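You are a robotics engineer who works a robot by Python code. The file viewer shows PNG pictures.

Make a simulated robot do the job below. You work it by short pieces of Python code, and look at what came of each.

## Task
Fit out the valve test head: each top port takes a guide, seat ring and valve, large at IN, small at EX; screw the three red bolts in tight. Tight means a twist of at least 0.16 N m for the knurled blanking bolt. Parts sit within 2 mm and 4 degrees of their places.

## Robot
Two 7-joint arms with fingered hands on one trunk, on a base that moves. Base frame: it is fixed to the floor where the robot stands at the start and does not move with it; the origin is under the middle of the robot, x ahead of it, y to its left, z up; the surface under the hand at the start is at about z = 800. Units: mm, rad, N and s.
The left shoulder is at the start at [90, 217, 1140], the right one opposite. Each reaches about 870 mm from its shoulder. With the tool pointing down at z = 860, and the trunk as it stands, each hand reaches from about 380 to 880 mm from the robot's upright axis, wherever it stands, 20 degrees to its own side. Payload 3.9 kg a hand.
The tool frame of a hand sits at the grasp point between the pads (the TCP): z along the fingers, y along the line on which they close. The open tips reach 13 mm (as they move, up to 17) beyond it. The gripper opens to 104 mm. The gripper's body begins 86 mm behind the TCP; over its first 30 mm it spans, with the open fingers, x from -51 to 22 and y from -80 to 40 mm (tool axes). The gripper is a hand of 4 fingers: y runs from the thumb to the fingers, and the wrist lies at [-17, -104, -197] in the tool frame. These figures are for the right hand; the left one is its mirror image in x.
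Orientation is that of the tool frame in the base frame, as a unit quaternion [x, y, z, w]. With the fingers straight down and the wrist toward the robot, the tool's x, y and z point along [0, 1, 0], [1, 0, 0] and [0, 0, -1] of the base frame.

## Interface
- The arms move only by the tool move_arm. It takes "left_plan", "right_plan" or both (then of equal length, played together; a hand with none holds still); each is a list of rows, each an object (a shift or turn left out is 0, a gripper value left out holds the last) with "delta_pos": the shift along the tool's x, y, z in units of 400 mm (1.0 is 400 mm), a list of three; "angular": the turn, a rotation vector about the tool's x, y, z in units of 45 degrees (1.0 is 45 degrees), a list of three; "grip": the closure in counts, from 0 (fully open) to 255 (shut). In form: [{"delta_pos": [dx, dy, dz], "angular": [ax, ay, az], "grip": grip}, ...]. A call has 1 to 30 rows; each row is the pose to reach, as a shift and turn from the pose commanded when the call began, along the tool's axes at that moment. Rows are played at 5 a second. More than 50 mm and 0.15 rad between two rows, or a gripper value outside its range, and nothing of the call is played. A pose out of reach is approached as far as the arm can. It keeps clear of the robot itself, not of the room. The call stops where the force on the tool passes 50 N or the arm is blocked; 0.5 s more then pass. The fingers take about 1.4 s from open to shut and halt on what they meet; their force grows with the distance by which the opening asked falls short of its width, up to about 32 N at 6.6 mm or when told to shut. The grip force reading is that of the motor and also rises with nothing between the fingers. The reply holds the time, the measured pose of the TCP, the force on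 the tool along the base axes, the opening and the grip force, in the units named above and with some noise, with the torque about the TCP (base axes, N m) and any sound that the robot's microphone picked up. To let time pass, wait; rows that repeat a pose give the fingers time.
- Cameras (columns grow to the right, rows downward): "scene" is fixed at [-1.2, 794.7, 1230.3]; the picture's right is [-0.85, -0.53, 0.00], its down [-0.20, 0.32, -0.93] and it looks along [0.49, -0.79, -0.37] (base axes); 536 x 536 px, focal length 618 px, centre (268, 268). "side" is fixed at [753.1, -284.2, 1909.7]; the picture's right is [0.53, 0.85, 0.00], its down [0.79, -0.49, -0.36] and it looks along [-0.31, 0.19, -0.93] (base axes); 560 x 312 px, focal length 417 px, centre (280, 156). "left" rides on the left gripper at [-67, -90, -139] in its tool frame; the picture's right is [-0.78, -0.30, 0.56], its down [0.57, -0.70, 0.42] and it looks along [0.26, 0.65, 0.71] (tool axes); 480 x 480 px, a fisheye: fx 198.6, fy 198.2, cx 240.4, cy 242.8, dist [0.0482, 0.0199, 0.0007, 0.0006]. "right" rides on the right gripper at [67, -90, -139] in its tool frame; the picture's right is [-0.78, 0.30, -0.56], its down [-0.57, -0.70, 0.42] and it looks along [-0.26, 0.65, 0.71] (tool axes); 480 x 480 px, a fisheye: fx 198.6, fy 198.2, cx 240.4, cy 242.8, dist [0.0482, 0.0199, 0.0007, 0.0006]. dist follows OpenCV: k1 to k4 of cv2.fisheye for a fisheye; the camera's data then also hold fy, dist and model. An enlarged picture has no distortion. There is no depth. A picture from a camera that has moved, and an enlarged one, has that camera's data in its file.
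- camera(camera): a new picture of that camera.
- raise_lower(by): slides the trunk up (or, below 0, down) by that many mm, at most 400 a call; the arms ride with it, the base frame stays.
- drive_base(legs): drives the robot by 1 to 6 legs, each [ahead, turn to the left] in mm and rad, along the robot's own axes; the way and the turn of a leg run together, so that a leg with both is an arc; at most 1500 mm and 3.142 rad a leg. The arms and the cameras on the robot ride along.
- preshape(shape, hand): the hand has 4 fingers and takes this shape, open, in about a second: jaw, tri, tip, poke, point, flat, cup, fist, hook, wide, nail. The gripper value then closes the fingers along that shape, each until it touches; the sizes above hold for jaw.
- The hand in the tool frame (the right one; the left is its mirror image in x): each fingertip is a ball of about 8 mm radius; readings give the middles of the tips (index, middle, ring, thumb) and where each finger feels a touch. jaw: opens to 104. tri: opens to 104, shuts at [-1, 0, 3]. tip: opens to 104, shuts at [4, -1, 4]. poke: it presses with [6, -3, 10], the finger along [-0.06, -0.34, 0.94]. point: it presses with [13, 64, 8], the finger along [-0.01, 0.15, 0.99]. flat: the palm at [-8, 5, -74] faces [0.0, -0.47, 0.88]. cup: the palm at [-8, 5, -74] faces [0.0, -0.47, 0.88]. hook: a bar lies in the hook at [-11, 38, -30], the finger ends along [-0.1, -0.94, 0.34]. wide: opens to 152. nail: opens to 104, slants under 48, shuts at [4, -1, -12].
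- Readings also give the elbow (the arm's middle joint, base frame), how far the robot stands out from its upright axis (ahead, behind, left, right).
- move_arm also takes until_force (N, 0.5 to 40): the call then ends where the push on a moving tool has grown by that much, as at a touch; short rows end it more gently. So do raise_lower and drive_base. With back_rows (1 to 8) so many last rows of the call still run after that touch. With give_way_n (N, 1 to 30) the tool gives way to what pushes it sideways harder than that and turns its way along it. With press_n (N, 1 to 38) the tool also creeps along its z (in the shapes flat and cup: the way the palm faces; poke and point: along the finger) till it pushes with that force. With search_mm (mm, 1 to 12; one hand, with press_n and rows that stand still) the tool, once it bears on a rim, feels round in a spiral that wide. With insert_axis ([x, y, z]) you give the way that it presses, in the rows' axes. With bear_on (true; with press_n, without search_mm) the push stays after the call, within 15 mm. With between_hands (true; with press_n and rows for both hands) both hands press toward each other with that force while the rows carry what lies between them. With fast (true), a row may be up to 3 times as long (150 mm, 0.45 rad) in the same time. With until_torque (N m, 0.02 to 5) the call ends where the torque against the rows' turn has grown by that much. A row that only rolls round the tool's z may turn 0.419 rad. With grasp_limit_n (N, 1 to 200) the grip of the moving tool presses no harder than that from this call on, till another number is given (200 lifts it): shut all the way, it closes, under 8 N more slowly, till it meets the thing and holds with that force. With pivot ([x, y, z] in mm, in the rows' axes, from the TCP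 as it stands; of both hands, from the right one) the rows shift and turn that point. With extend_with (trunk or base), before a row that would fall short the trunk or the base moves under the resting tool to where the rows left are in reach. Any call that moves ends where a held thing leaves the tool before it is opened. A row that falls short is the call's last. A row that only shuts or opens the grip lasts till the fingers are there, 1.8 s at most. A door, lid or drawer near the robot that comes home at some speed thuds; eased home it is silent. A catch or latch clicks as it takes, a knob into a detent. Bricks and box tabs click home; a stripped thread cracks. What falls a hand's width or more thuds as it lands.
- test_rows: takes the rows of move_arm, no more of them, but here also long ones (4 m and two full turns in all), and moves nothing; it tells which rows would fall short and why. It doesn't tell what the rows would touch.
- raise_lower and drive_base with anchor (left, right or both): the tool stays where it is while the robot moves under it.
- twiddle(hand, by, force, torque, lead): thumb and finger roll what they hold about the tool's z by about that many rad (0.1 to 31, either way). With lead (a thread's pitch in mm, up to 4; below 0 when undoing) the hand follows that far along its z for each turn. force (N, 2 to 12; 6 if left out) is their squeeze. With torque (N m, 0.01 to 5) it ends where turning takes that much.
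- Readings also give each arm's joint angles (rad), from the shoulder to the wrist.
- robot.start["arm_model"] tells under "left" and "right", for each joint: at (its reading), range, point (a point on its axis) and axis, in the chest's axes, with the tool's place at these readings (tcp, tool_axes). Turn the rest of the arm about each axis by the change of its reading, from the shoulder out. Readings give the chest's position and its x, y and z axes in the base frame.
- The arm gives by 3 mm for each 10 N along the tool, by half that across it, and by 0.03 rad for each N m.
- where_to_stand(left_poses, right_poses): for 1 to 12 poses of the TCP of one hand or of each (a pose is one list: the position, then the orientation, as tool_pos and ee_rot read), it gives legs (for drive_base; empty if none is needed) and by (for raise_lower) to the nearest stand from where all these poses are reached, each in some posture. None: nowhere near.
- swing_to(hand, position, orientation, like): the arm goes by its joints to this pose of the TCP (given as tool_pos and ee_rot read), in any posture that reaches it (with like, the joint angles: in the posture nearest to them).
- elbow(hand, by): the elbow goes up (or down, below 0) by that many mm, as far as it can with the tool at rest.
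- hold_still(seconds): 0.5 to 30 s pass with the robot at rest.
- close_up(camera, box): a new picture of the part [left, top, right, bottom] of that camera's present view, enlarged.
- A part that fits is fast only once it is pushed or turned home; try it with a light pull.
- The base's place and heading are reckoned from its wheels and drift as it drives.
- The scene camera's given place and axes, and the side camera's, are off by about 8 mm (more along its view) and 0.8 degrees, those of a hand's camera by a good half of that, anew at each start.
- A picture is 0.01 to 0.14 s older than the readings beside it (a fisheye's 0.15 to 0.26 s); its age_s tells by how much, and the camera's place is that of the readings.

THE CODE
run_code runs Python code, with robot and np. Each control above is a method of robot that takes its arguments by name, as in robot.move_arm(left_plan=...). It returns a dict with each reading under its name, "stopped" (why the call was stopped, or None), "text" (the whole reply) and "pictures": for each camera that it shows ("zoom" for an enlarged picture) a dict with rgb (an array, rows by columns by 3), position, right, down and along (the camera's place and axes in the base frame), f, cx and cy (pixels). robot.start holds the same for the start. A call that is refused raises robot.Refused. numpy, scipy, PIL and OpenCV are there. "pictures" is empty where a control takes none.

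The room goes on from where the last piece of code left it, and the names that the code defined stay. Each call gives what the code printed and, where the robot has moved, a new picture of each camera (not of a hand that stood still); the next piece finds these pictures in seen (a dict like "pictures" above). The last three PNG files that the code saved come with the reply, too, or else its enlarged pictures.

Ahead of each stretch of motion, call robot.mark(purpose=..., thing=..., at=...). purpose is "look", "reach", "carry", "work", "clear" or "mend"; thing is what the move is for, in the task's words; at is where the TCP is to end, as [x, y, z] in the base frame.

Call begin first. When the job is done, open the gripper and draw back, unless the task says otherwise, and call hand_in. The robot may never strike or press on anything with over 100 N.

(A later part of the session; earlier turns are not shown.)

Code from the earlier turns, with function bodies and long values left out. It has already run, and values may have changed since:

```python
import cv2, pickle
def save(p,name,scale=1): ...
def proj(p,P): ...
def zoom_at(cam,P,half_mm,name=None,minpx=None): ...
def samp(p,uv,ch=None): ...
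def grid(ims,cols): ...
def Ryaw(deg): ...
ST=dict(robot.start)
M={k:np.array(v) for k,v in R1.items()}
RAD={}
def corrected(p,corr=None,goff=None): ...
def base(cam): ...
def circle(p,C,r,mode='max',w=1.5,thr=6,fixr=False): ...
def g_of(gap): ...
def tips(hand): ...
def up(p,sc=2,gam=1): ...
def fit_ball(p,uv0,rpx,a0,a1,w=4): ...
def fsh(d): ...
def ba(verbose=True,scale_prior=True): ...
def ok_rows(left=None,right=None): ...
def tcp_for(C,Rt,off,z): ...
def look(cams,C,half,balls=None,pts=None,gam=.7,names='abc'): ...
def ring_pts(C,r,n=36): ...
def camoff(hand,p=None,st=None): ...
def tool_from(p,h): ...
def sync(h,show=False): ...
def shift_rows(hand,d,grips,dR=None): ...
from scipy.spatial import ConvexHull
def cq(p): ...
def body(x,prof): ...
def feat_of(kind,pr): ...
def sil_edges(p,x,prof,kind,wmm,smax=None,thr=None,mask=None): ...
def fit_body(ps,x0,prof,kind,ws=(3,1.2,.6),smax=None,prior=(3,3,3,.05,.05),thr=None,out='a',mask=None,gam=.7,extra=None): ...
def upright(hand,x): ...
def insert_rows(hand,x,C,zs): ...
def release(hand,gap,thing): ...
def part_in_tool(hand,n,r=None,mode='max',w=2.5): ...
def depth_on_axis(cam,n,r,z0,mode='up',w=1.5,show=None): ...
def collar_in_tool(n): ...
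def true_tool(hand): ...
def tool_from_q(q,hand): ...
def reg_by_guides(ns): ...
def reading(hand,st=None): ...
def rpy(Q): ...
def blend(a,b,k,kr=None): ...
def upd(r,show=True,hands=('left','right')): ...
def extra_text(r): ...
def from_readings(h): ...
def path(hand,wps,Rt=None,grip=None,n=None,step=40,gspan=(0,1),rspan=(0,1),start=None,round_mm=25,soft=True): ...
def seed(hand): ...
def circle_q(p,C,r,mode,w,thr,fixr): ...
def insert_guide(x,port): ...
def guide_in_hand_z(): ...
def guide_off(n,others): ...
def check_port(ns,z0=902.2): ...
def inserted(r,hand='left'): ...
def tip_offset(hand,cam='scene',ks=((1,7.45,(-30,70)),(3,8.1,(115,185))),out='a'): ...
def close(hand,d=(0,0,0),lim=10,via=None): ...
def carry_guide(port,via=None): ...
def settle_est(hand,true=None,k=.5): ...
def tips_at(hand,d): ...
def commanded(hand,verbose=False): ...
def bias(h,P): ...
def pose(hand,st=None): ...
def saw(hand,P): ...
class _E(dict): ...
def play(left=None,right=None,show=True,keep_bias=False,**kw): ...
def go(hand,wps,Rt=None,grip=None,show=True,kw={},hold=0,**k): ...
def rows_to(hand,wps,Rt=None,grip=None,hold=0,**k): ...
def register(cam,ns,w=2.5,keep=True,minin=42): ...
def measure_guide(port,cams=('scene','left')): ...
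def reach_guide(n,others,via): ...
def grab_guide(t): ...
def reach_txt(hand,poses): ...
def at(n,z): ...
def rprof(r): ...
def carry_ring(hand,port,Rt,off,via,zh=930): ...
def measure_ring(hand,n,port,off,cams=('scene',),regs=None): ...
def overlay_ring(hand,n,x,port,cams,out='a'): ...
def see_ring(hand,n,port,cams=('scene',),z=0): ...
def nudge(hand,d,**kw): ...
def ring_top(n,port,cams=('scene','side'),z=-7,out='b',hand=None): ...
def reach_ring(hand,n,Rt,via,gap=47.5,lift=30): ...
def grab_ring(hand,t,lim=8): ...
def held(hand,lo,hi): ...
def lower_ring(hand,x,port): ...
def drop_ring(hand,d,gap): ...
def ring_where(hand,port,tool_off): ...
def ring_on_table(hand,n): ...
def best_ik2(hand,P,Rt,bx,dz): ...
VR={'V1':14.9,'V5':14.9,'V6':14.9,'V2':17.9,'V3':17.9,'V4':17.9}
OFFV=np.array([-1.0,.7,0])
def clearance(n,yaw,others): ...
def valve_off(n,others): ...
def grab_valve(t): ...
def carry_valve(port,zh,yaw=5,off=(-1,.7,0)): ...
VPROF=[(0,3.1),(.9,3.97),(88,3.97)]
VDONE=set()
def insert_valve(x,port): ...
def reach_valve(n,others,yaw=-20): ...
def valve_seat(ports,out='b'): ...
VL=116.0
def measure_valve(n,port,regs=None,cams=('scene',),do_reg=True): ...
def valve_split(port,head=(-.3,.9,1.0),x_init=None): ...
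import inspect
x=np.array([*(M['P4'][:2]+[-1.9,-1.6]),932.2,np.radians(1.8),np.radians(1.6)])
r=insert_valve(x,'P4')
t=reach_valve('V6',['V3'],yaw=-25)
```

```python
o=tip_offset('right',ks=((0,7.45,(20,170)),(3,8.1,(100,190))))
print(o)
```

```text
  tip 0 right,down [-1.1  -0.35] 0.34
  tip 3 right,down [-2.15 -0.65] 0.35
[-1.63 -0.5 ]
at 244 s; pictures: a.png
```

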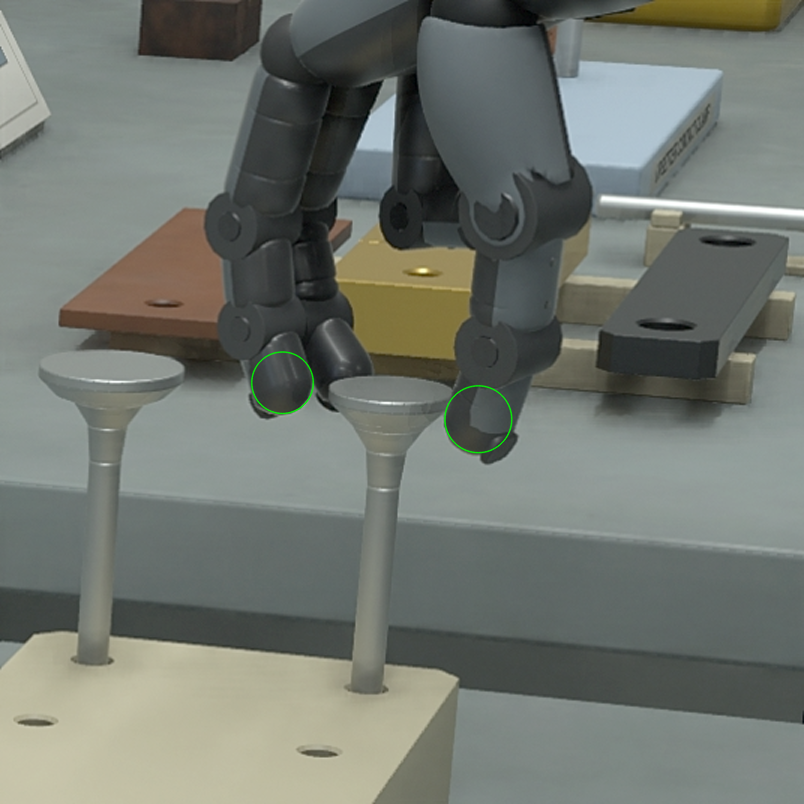

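```python
P,Q=pose('right'); d=Q@(np.array([-1.0,2.2,0])-np.array([*OFFV[:2],0])); d[2]=-0.7
print(d); close('right',d,lim=10)
held('right',17,30)
carry_valve('P5',1050)
x=measure_valve('V6','P5')
print(x[:3],np.degrees(x[3:]))
```

```text
[ 1.36 -0.63 -0.7 ]
t=245.7 stop=None
 right: read [ 458.1 -521.1  921.4] [  0.06   0.1  -24.75] est [ 457.71 -520.26  922.78] [  0.   0. -25.] F[1.1, 0.4, -0.4] T[0.02, 0.03, -0.04] gap 25.1 gf 5.2
  [[9.1, 20.0, 3.5], [-10.7, 17.7, 2.1], [-30.2, -7.0, -55.6], [-0.6, -21.5, 3.1]] [[6.4, 14.1, 3.0], [-7.7, 13.0, 2.5], None, [0.9, -15.2, 3.5]]
t=250.1 stop=None
 right: read [ 521.  -184.3 1048.1] [ 0.23 -0.25  4.78] est [ 521.18 -183.86 1050.  ] [0. 0. 5.] F[-0.1, -0.3, -0.7] T[0.01, -0.02, 0.0] gap 21.5 gf 9.8
  [[8.0, 18.8, 3.3], [-10.8, 17.2, 4.1], [-30.6, -5.1, -64.6], [-0.6, -19.5, 3.2]] [[6.3, 14.0, 2.8], [-7.6, 13.3, 2.4], None, [-0.7, -13.7, 3.0]]
 reg right ['H1', 'H2', 'H3', 'S6', 'T1', 'T4'] rms 0.34 true [ 521.33 -184.37 1049.8 ] [ 0.11 -0.03  4.87] true-est [ 0.15 -0.51 -0.2 ] true-cmd [ 0.89 -0.19  0.72] true-camread [ 1.45  0.5  -0.39]
 fit [ 523.66 -184.74  933.85] lean deg [-0.31  0.39] sd [0.04 0.05 0.1 ] [0.05 0.05] [('scene', 186, 186, np.float64(-0.0)), ('right', 141, 141, np.float64(0.0))]
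 tip - port [ 1.69  0.05 13.47] head - port [1.06 0.83] tip in tool [ -0.8    2.23 115.95]
[ 523.66 -184.74  933.85] [-0.31  0.39]
at 250 s; pictures: scene, right, side, a.png
```

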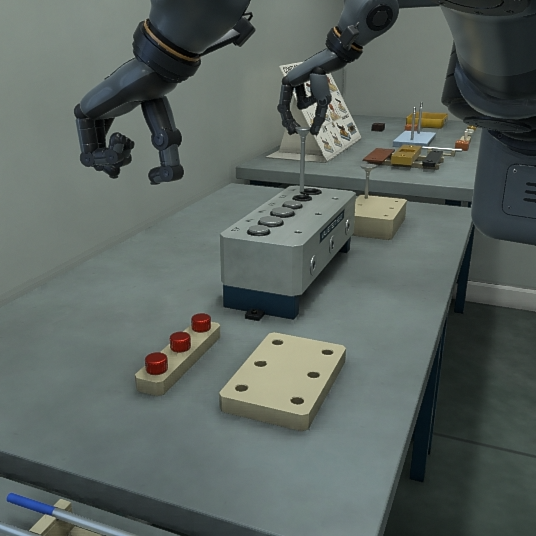

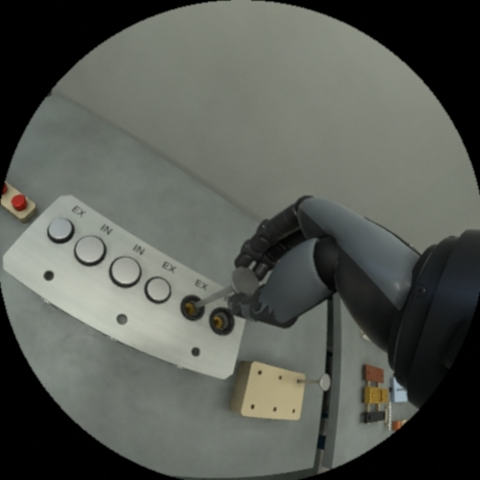

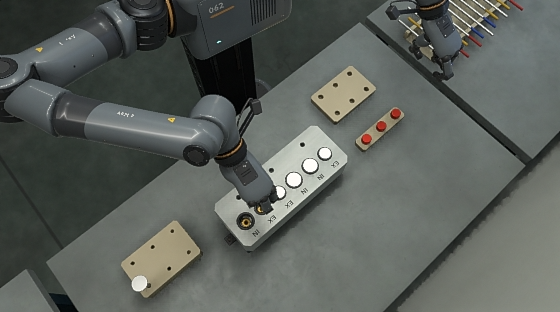

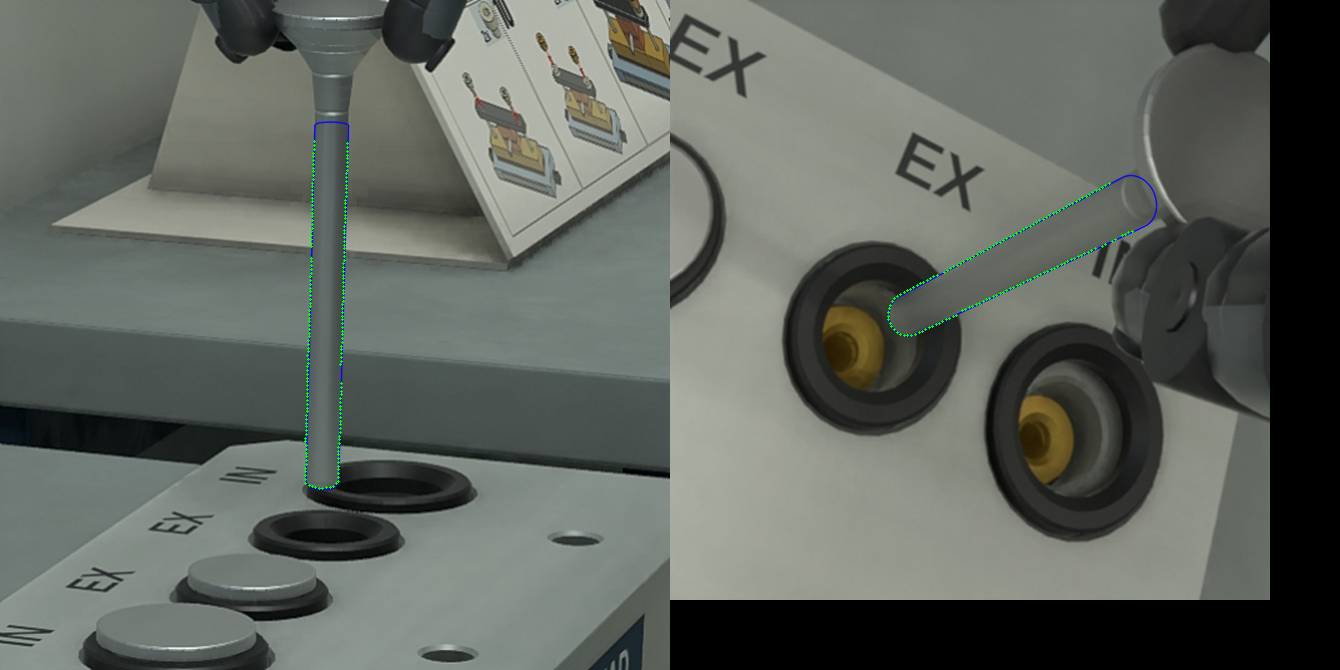

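```python
x[3:]*=.75
r=insert_valve(x,'P5')
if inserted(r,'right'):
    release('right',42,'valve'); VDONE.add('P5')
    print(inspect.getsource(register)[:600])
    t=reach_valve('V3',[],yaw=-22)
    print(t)
```

```text
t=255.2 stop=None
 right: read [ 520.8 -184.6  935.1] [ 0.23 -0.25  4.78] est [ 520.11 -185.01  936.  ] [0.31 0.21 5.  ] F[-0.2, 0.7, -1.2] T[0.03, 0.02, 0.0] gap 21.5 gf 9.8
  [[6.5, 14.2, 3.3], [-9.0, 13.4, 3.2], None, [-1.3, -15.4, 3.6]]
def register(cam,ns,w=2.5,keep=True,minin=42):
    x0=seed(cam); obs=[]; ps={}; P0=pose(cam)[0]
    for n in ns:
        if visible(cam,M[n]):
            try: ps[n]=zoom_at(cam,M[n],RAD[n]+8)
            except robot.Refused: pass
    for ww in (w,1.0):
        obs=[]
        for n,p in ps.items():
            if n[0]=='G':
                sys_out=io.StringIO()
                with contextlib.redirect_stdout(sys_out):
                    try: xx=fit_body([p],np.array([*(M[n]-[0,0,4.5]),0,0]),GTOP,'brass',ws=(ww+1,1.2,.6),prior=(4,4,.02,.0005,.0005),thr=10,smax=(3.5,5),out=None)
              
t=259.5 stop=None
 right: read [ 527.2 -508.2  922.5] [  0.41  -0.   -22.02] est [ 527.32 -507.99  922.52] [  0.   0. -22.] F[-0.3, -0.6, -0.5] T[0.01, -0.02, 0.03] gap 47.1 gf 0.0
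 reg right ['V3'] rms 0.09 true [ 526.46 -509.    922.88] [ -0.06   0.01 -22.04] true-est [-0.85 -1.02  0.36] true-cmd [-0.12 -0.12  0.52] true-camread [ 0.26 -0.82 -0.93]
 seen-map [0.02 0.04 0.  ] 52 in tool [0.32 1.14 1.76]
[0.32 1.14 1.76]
at 260 s; pictures: scene, right, side, a.png
```

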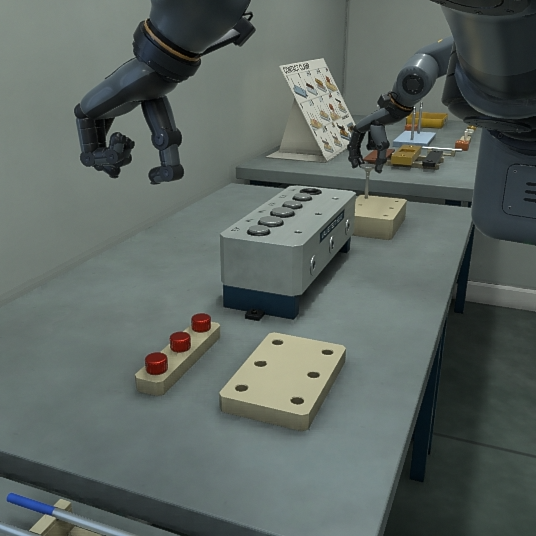

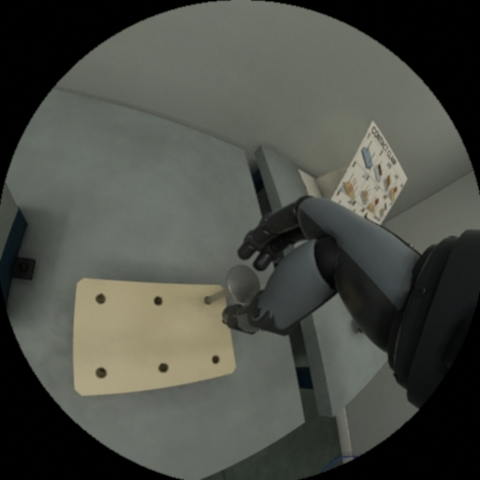

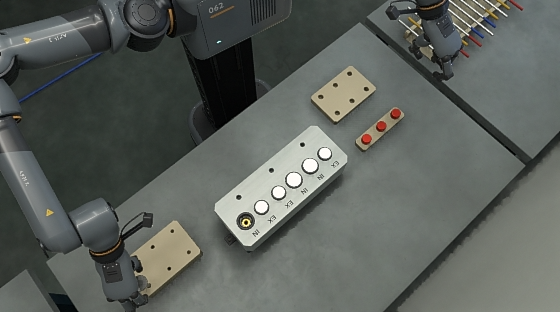

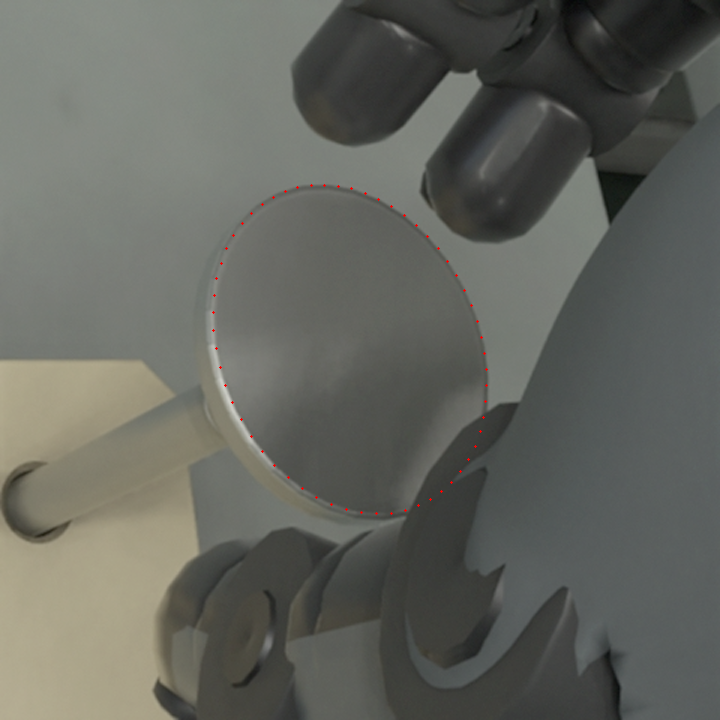

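```python
close('right',(0,0,0),lim=10)
held('right',24,36)
carry_valve('P6',1050)
x=measure_valve('V3','P6')
print(x[:3],np.degrees(x[3:]))
```

```text
t=260.8 stop=None
 right: read [ 527.4 -507.5  923.7] [  0.35  -0.1  -22.02] est [ 527.32 -507.99  922.52] [  0.   0. -22.] F[0.2, 0.5, -0.4] T[0.0, -0.01, 0.0] gap 28.5 gf 7.2
  [[9.3, 21.3, 4.2], [-10.8, 22.7, 3.6], [-29.8, -7.0, -55.4], [-0.6, -24.2, 3.0]] [[5.8, 17.0, 4.3], [-8.7, 17.1, 3.6], None, [-1.3, -19.3, 3.8]]
t=264.8 stop=None
 right: read [ 528.4 -231.7 1049.1] [0.08 0.08 5.11] est [ 529.63 -233.18 1050.  ] [0. 0. 5.] F[0.5, 0.4, -1.2] T[0.01, 0.01, 0.01] gap 28.0 gf 10.4
  [[8.9, 21.1, 4.7], [-11.2, 21.6, 4.1], [-30.0, -4.5, -63.9], [-0.6, -24.2, 3.0]] [[6.8, 15.4, 3.8], [-9.2, 17.4, 3.7], None, [-0.6, -17.2, 2.8]]
 reg right ['H2', 'H3', 'T1', 'T5'] rms 0.18 true [ 529.27 -232.77 1050.29] [0.04 0.02 5.07] true-est [-0.35  0.41  0.29] true-cmd [0.48 0.3  1.03] true-camread [ 0.57 -0.84  0.05]
 fit [ 529.82 -230.57  933.91] lean deg [ 0.01 -1.32] sd [0.04 0.05 0.08] [0.05 0.05] [('scene', 168, 169, np.float64(-0.01)), ('right', 145, 146, np.float64(-0.04))]
 tip - port [-0.59  3.54 13.53] head - port [-0.57  0.87] tip in tool [  2.06   0.79 116.38]
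[ 529.82 -230.57  933.91] [ 0.01 -1.32]
at 265 s; pictures: scene, right, side, a.png
```

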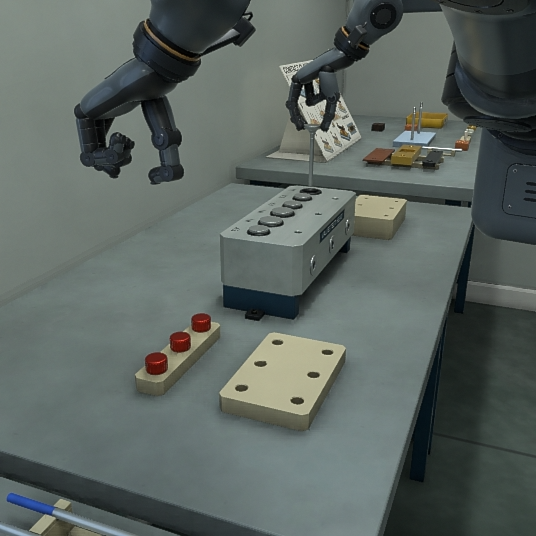

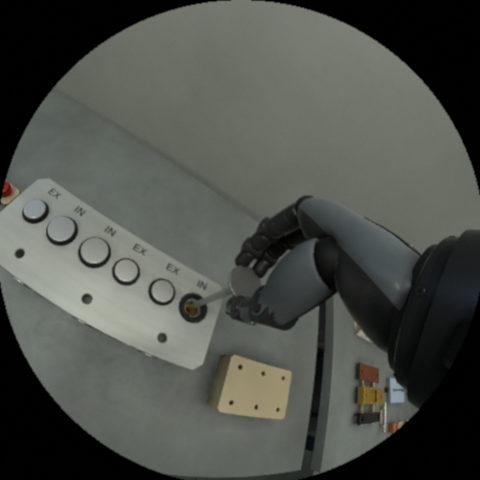

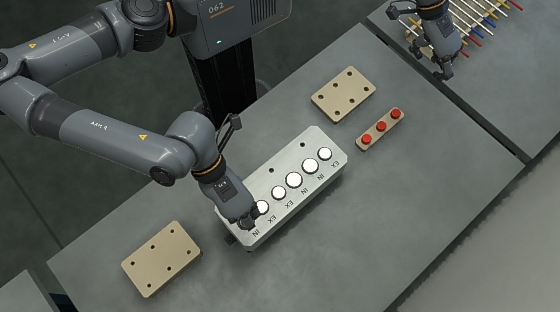

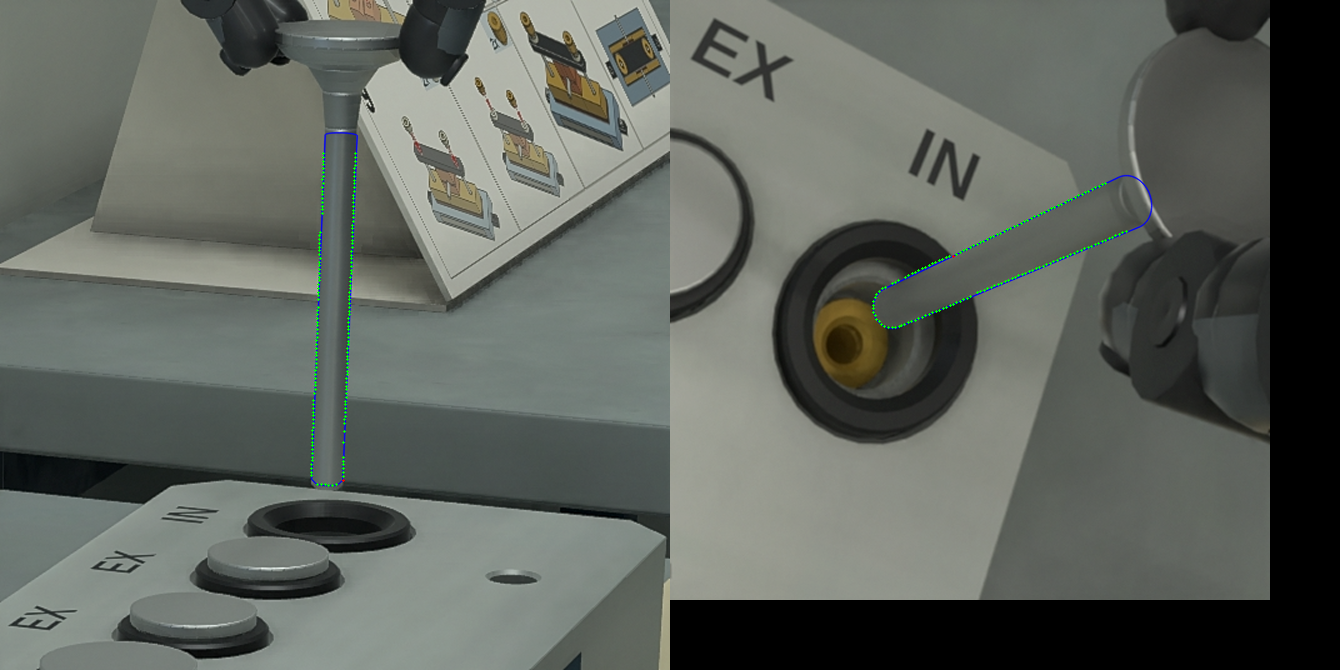

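```python
x[3:]*=.75
r=insert_valve(x,'P6')
print(inserted(r,'right'))
if inserted(r,'right'):
    release('right',48,'valve'); VDONE.add('P6')
```

```text
t=269.8 stop=None
 right: read [ 529.2 -233.3  934.7] [-0.81  0.04  5.11] est [ 529.85 -234.3   936.  ] [-0.99  0.08  5.  ] F[1.0, 1.1, 0.9] T[0.0, 0.0, 0.01] gap 27.1 gf 10.4
  [[6.7, 16.1, 3.3], [-9.6, 16.3, 4.4], None, [0.1, -17.7, 3.2]]
True
at 271 s; pictures: scene, right, side
```

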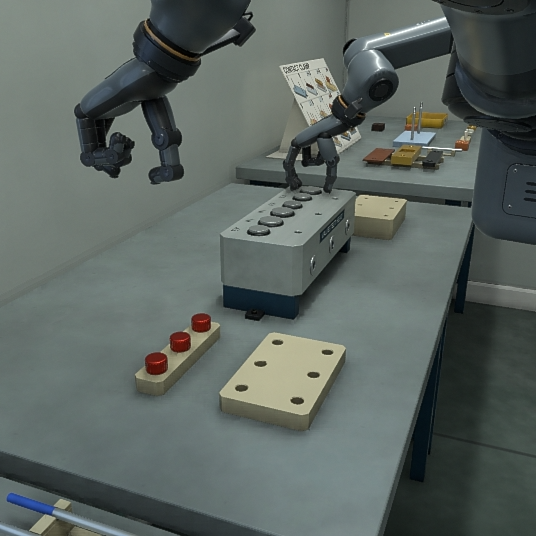

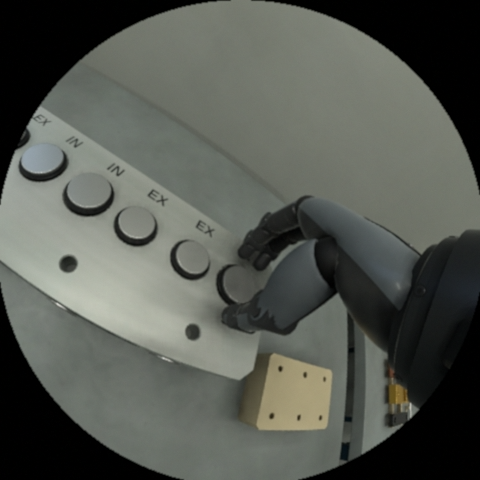

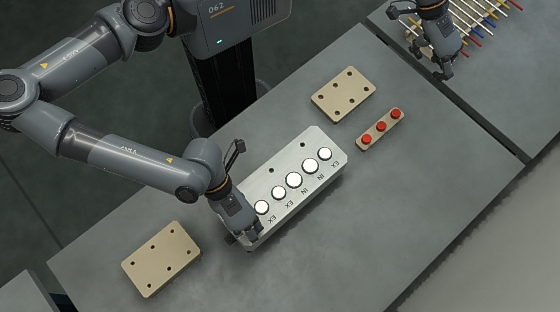

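```python
ims=[]
for cm in('scene','side','left'):
    base(cm)
    p=zoom_at(cm,M['B2']-[0,0,8],90); ims.append(cv2.resize(up(p,1,.8),(660,660),interpolation=cv2.INTER_CUBIC))
save(grid(ims,3),'a')
ims=[]
for n in('B1','B2','B3'):
    for cm in('scene','left'):
        p=zoom_at(cm,M[n]-[0,0,8],24); ims.append(cv2.resize(up(p,1,.7),(560,560),interpolation=cv2.INTER_CUBIC))
save(grid([ims[i] for i in(0,2,4,1,3,5)],3),'b')
```

```text
at 271 s; pictures: a.png, b.png
```

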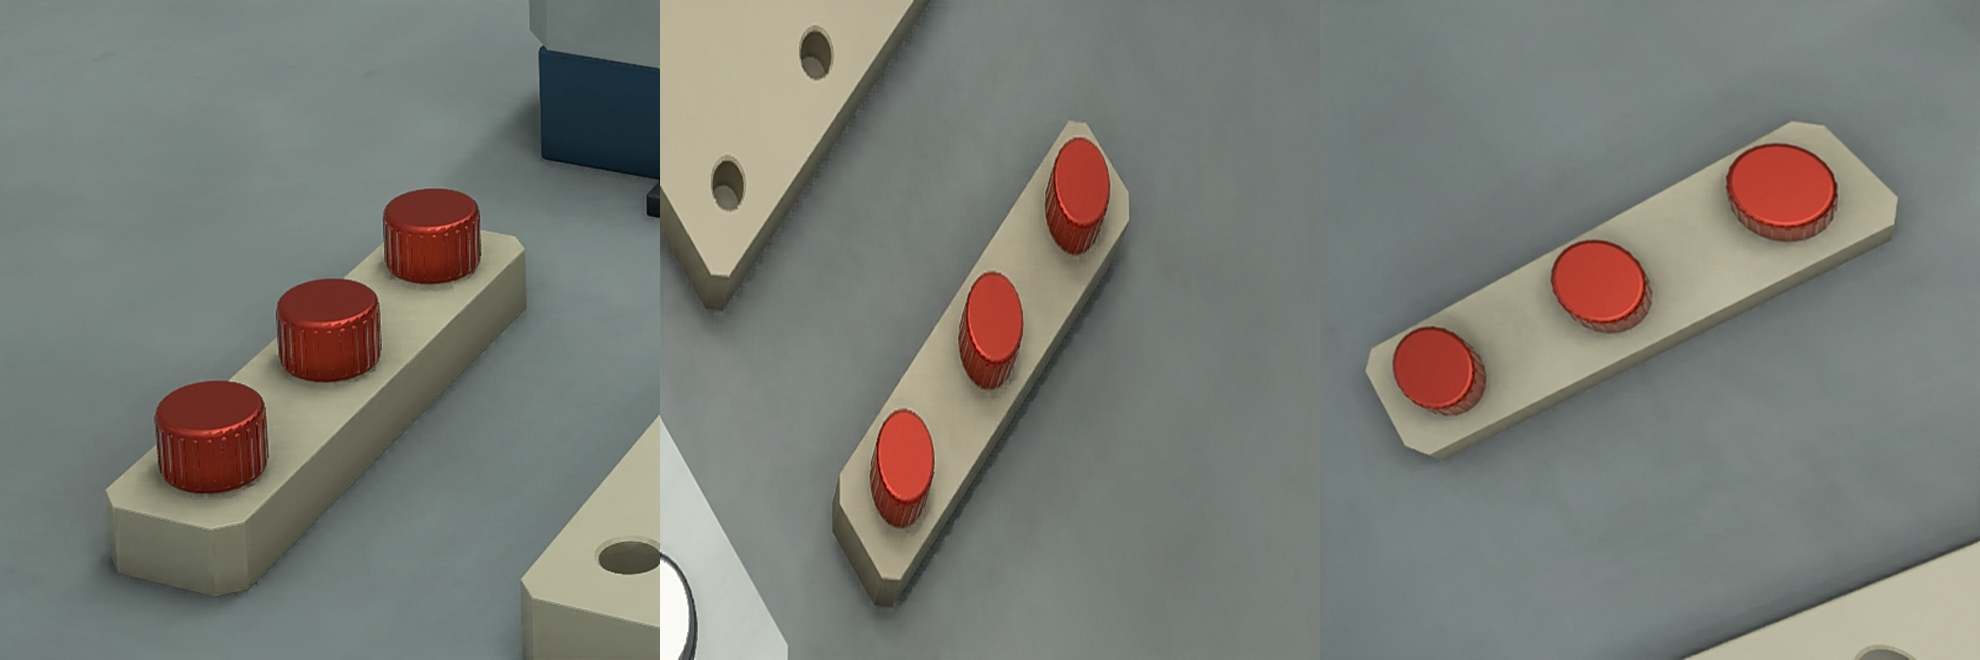

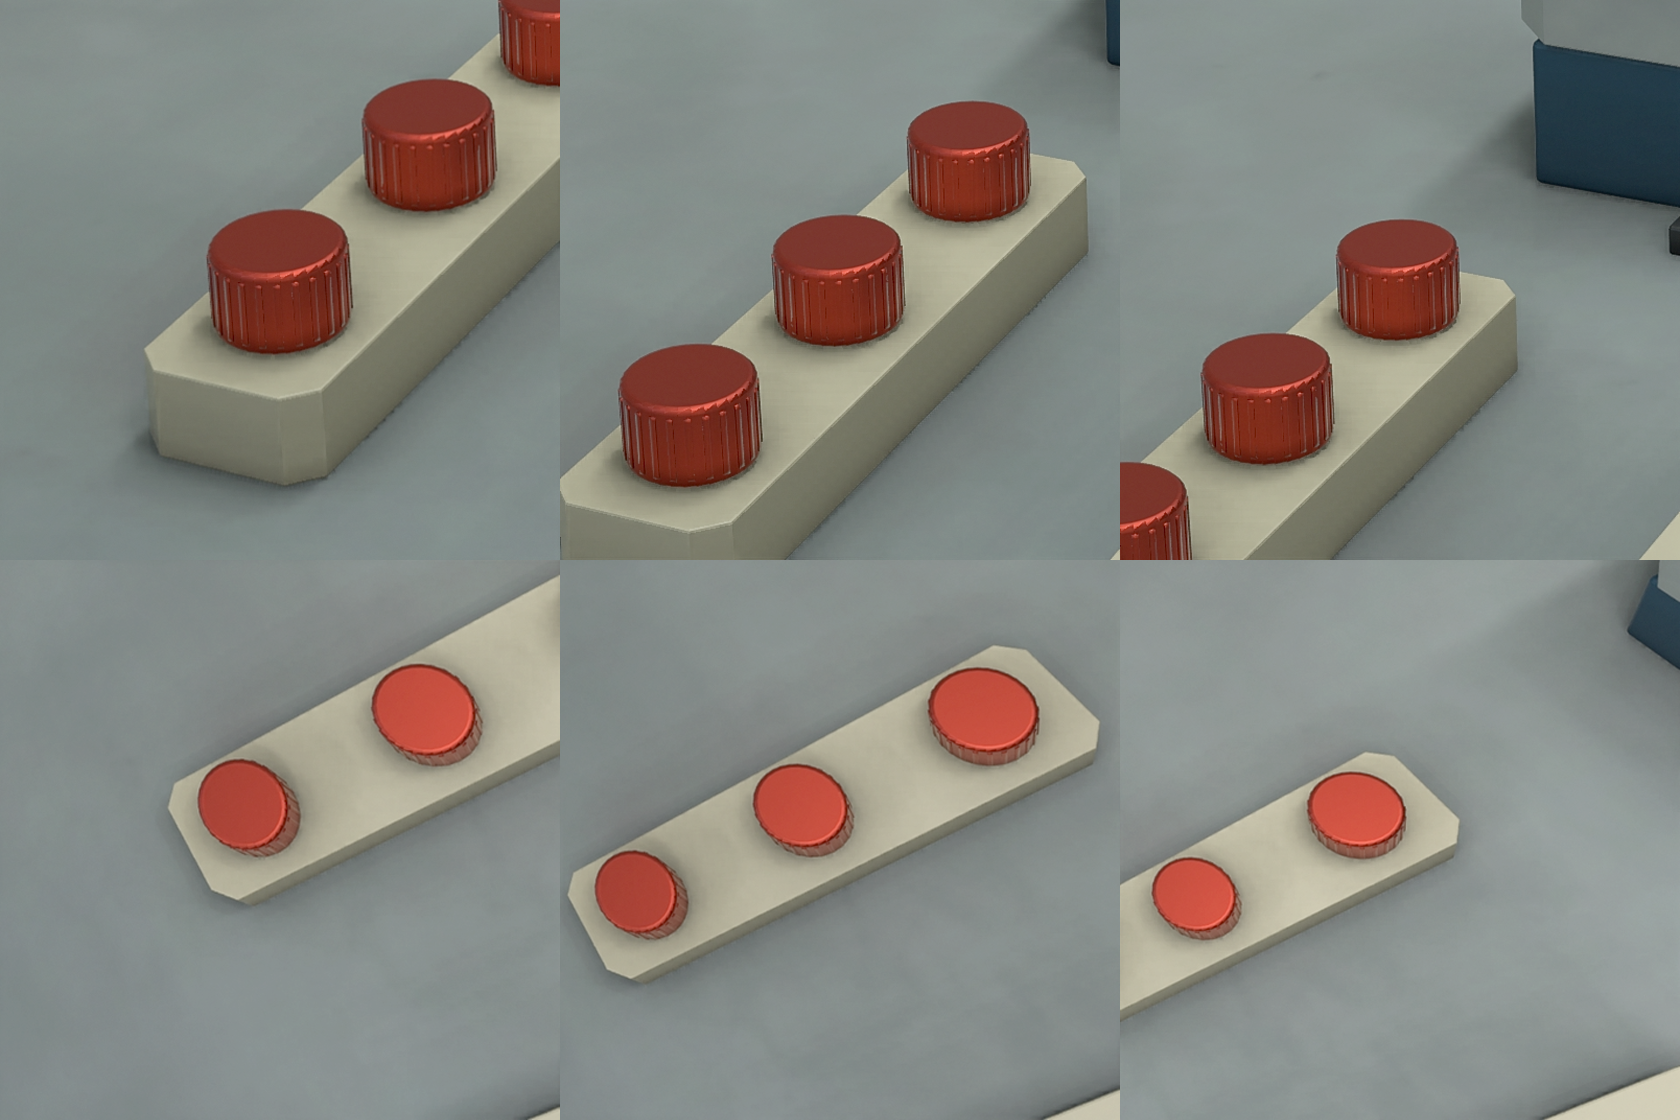

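```python
seed('left')
def bprof(R,H): return [(0,R-1.2),(1,R),(H-1.6,R),(H-.4,R-.8),(H,R-1.6)]
PB={n:[zoom_at(cm,M[n]-[0,0,8],24) for cm in('scene','side','left')] for n in('B1','B2','B3')}
for R,H in((12.5,16),(13,16),(13.3,16),(13,17),(13,15)):
    print(R,H)
    for n in('B1','B2','B3'):
        x=fit_body(PB[n],np.array([*(M[n]-[0,0,H]),0,0]),bprof(R,H),'red',ws=(2.5,1.2,.6),prior=(3,3,3,.001,.001),out='a' if (R,H,n)==(13,16,'B2') else None)
```

```text
12.5 16
 fit [467.43 292.4  822.15] lean deg [ 0.01 -0.01] sd [0.05 0.05 0.04] [0.06 0.06] [('scene', 52, 80, np.float64(0.09)), ('side', 12, 12, np.float64(0.25)), ('left', 25, 26, np.float64(0.08))]
 fit [477.06 233.13 822.27] lean deg [-0.01 -0.  ] sd [0.05 0.06 0.05] [0.06 0.06] [('scene', 56, 77, np.float64(0.08)), ('side', 7, 7, np.float64(-0.17)), ('left', 27, 27, np.float64(-0.02))]
 fit [486.8  173.81 822.24] lean deg [-0.01  0.  ] sd [0.05 0.06 0.06] [0.06 0.06] [('scene', 60, 71, np.float64(0.09)), ('side', 16, 16, np.float64(0.06)), ('left', 29, 30, np.float64(-0.04))]
13 16
 fit [467.7  292.15 821.66] lean deg [ 0.01 -0.01] sd [0.04 0.04 0.04] [0.06 0.06] [('scene', 60, 89, np.float64(-0.01)), ('side', 29, 29, np.float64(-0.08)), ('left', 37, 38, np.float64(-0.03))]
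 fit [477.52 232.98 821.83] lean deg [-0.   -0.01] sd [0.04 0.05 0.04] [0.06 0.06] [('scene', 60, 75, np.float64(0.02)), ('side', 29, 29, np.float64(-0.1)), ('left', 37, 39, np.float64(-0.05))]
 fit [487.56 173.85 821.91] lean deg [ 0.   -0.01] sd [0.05 0.05 0.04] [0.06 0.06] [('scene', 50, 78, np.float64(0.19)), ('side', 34, 34, np.float64(-0.09)), ('left', 37, 38, np.float64(-0.09))]
13.3 16
 fit [467.43 292.88 821.86] lean deg [ 0.   -0.01] sd [0.05 0.06 0.05] [0.06 0.06] [('scene', 82, 102, np.float64(0.01)), ('side', 35, 35, np.float64(-0.04)), ('left', 16, 18, np.float64(-0.03))]
 fit [477.38 233.57 821.93] lean deg [-0.   -0.01] sd [0.05 0.06 0.04] [0.06 0.06] [('scene', 83, 94, np.float64(0.01)), ('side', 38, 38, np.float64(0.03)), ('left', 16, 16, np.float64(-0.04))]
 fit [487.32 174.28 821.97] lean deg [-0.01 -0.01] sd [0.04 0.05 0.04] [0.06 0.06] [('scene', 80, 89, np.float64(0.02)), ('side', 40, 40, np.float64(0.06)), ('left', 16, 16, np.float64(-0.03))]
13 17
 fit [466.68 293.32 819.63] lean deg [0.01 0.  ] sd [0.05 0.05 0.05] [0.06 0.06] [('scene', 65, 76, np.float64(-0.02)), ('side', 26, 26, np.float64(0.0)), ('left', 11, 12, np.float64(0.09))]
 fit [476.65 234.03 819.76] lean deg [0. 0.] sd [0.05 0.06 0.05] [0.06 0.06] [('scene', 55, 70, np.float64(0.01)), ('side', 28, 28, np.float64(0.03)), ('left', 9, 9, np.float64(0.08))]
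 fit [487.16 174.97 819.76] lean deg [-0.   -0.01] sd [0.05 0.06 0.05] [0.06 0.06] [('scene', 58, 63, np.float64(0.01)), ('side', 34, 34, np.float64(0.0)), ('left', 15, 15, np.float64(-0.09))]
13 15
 fit [467.72 292.08 822.61] lean deg [ 0.   -0.01] sd [0.04 0.04 0.04] [0.06 0.06] [('scene', 60, 90, np.float64(-0.03)), ('side', 33, 33, np.float64(0.08)), ('left', 30, 32, np.float64(0.06))]
 fit [477.58 232.85 822.73] lean deg [-0.   -0.01] sd [0.04 0.04 0.04] [0.06 0.06] [('scene', 60, 70, np.float64(0.01)), ('side', 30, 30, np.float64(0.12)), ('left', 35, 37, np.float64(0.09))]
 fit [487.4  173.67 822.82] lean deg [-0.01 -0.01] sd [0.04 0.04 0.04] [0.06 0.06] [('scene', 52, 64, np.float64(0.05)), ('side', 32, 32, np.float64(0.12)), ('left', 35, 35, np.float64(0.09))]
at 271 s; pictures: none, as the robot has not moved
```

```python
for n,c in zip(('B1','B2','B3'),((467.3,292.8),(477.3,233.5),(487.3,174.3))): M[n]=np.array([*c,837.8]); RAD[n]=11.6
print(ST.get('left_joints') or [k for k in ST])
for n in('H3','H2','H1'):
    for y0 in(0,-20):
        ps=[(M['B3']+[0,0,0],Ryaw(10)),(M['B3']+[0,0,160],Ryaw(10)),(M[n]+[0,0,60],Ryaw(y0)),(M[n]+[0,0,15],Ryaw(y0)),(M[n]+[0,0,15],Ryaw(y0-45))]
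        print(n,y0,reach_txt('left',ps))
```

```text
['stopped', 'text', 'clock', 'left_tool_pos', 'left_ee_rot', 'left_ft_force', 'left_wrist_torque', 'left_finger_gap', 'left_finger_force', 'left_shape', 'left_fingertips', 'left_joint angles', 'left_elbow', 'right_tool_pos', 'right_ee_rot', 'right_ft_force', 'right_wrist_torque', 'right_finger_gap', 'right_finger_force', 'right_shape', 'right_fingertips', 'right_joint angles', 'right_elbow', 'trunk travel left (down, up)', 'robot x, y, heading', 'stands out', 'chest position', 'chest axes', 'pictures', 'arm_model', 'right hand out of reach, approached as far as the arm can', "left joints allow a turn about the tool's z of", "right joints allow a turn about the tool's z of", 'left_touch', 'left_mean force', 'right_mean force', 'stopped in row 3 (left hand)', 'stopped in row 6 (left hand)', 'stopped in row 5 (left hand)', 'right_touch', 'stopped in row 5 (right hand)']
H3 0 left hand would fall short: row 3, 4, 5 (row 3: the arm would meet the other arm; short by 64.0 mm and 0.017 rad; the last pose is in reach with the trunk moved by 100.0 mm; with extend_with the robot looks for a place from which 
H3 -20 left hand would fall short: row 3, 4, 5 (row 3: the arm would meet the other arm; short by 9.0 mm and 0.017 rad; another posture of the arm reaches the last pose; with extend_with the robot looks for a place from which the rows ar
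H2 0 every row is in reach
H2 -20 every row is in reach
H1 0 every row is in reach
H1 -20 every row is in reach
at 271 s; pictures: scene, side
```

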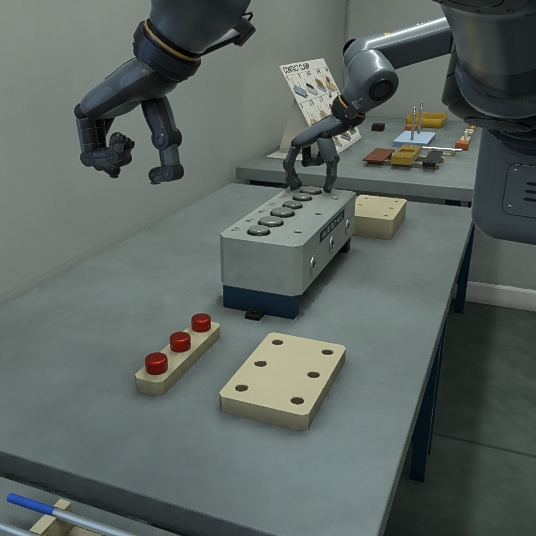

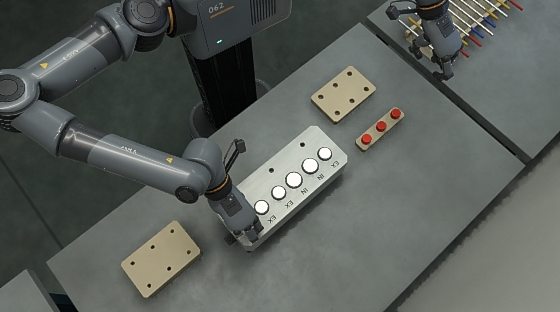

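```python
P,Q=pose('right'); Pp=np.array([450,-490,1050.])
robot.mark(purpose='clear',thing='valve',at=Pp.tolist())
go('right',[P+[0,0,55],Pp],Ryaw(-22),grip=g_of(70),step=42,rspan=(.2,.9),gspan=(.3,.8),round_mm=35)
valve_seat([('P4','V5'),('P5','V6'),('P6','V3'),('P3','V2')])
for n in('H3',):
    for y0 in(10,0,-10,-20,-30):
        ps=[(M['B3']+[0,0,0],Ryaw(10)),(M['B3']+[0,0,160],Ryaw(10)),(M[n]+[0,0,60],Ryaw(y0)),(M[n]+[0,0,15],Ryaw(y0)),(M[n]+[0,0,15],Ryaw(y0-45))]
        print(n,y0,reach_txt('left',ps))
```

```text
t=274.0 stop=None
 right: read [ 452.1 -490.2 1048.4] [  0.25  -0.03 -21.6 ] est [ 450. -490. 1050.] [  0.   0. -22.] F[0.3, 0.2, 0.6] T[-0.03, 0.04, 0.03] gap 72.1 gf 0.1
P4 valve top (np.float64(7.625903644457026), np.float64(0.040507052105562165), np.float64(14.533389355537404), np.int64(72))
P5 valve top (np.float64(7.935890756851677), np.float64(0.10057132744313461), np.float64(14.541323528007764), np.int64(72))
P6 valve top (np.float64(7.6100972583026305), np.float64(0.21685191704517306), np.float64(17.56043320000801), np.int64(72))
P3 valve top (np.float64(5.159154059292064), np.float64(0.030156465786110368), np.float64(17.53274581244423), np.int64(72))
H3 10 every row is in reach
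H3 0 every row is in reach
H3 -10 every row is in reach
H3 -20 every row is in reach
H3 -30 left hand would fall short: row 5 (row 5: joint 7 at its end (1 is at the shoulder); short by 1.0 mm and 0.07 rad; another posture of the arm reaches the last pose; with extend_with the robot looks for a place from which the rows
at 274 s; pictures: scene, right, side, b.png
```

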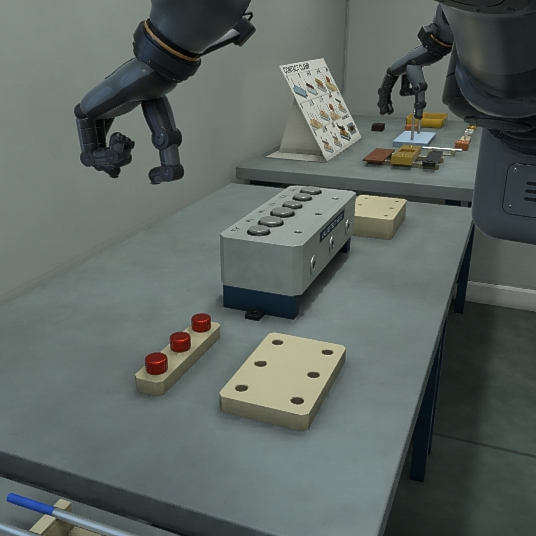

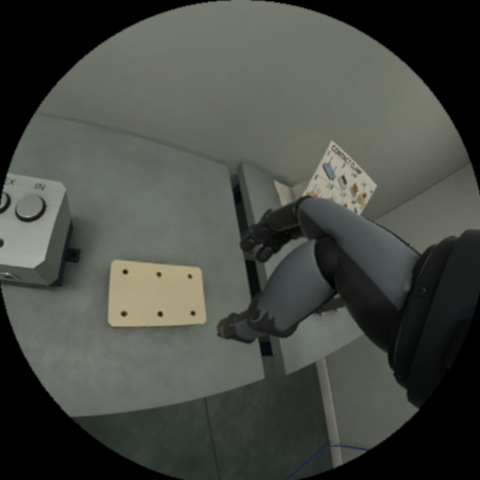

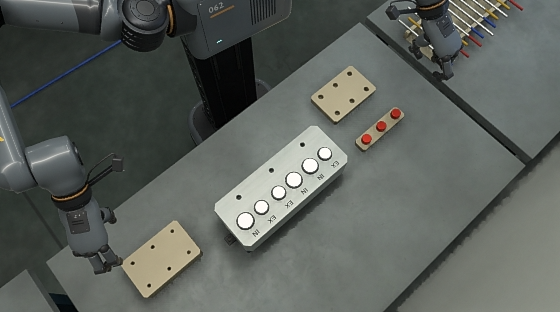

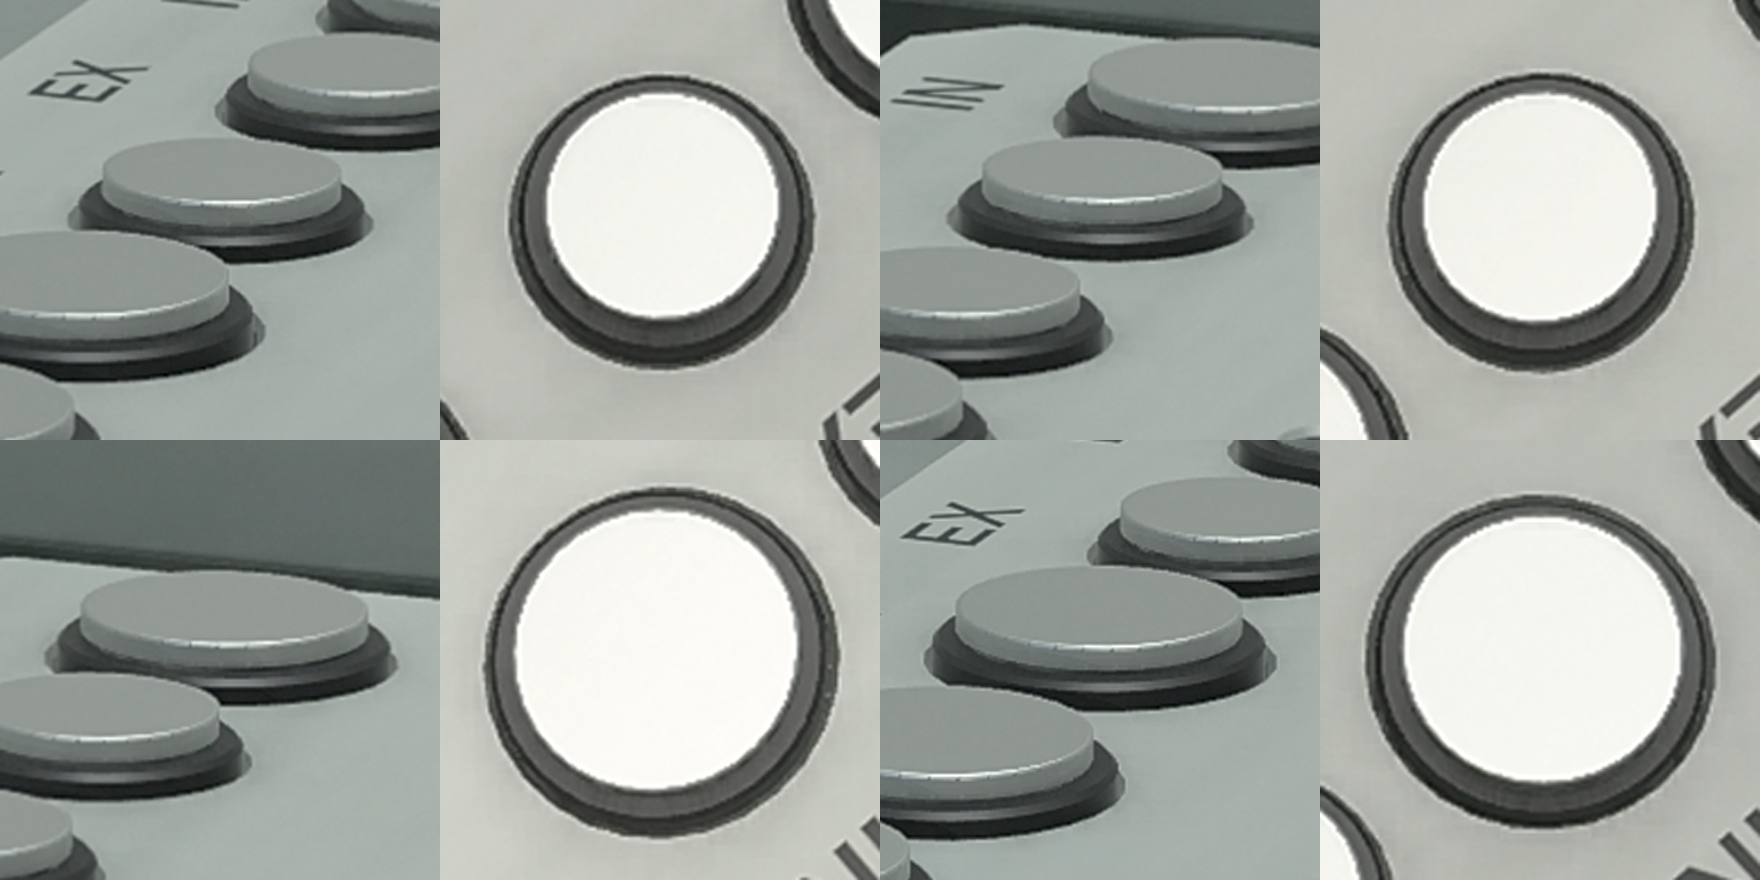

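```python
base('scene'); base('side')
VN=dict(P1='V1',P2='V4',P3='V2',P4='V5',P5='V6',P6='V3')
ims=[]
for port,n in VN.items():
    ps=zoom_at('scene',M[port],28); pd=zoom_at('side',M[port],28)
    c=circle(pd,M[port]+[0,0,6.7],RAD[n],'dn',1.5,4,False)
    im=up(ps,2,.7); q=corrected(ps)
    for dz,r,col in((6.7,VR[n]-.5,(255,0,0)),):
        for u,v in proj(q,ring_pts(M[port]+[0,0,dz],r,48)): cv2.circle(im,(int(u*2),int(v*2)),1,col,-1)
    u,v=proj(q,M[port])[0]*2; h=int(26*ps['f']/np.linalg.norm(M[port]-q['position'])*2)
    ims.append(cv2.resize(im[int(v)-h*2//3:int(v)+h//2,int(u)-h:int(u)+h],(640,374),interpolation=cv2.INTER_CUBIC))
    print(port,'side centre - port',c[0]-M[port],c[1])
save(grid(ims,3),'a')
```

```text
P1 side centre - port [0.13 0.13 6.7 ] 14.548838488999786
P2 side centre - port [-0.33 -0.04  6.7 ] 17.50850081429306
P3 side centre - port [ 0.42 -0.3   6.7 ] 17.511825485618413
P4 side centre - port [-0.2   0.18  6.7 ] 14.514859369681632
P5 side centre - port [-0.25  0.21  6.7 ] 14.524016943281344
P6 side centre - port [-0.25 -0.17  6.7 ] 17.538916798220924
at 274 s; pictures: a.png
```

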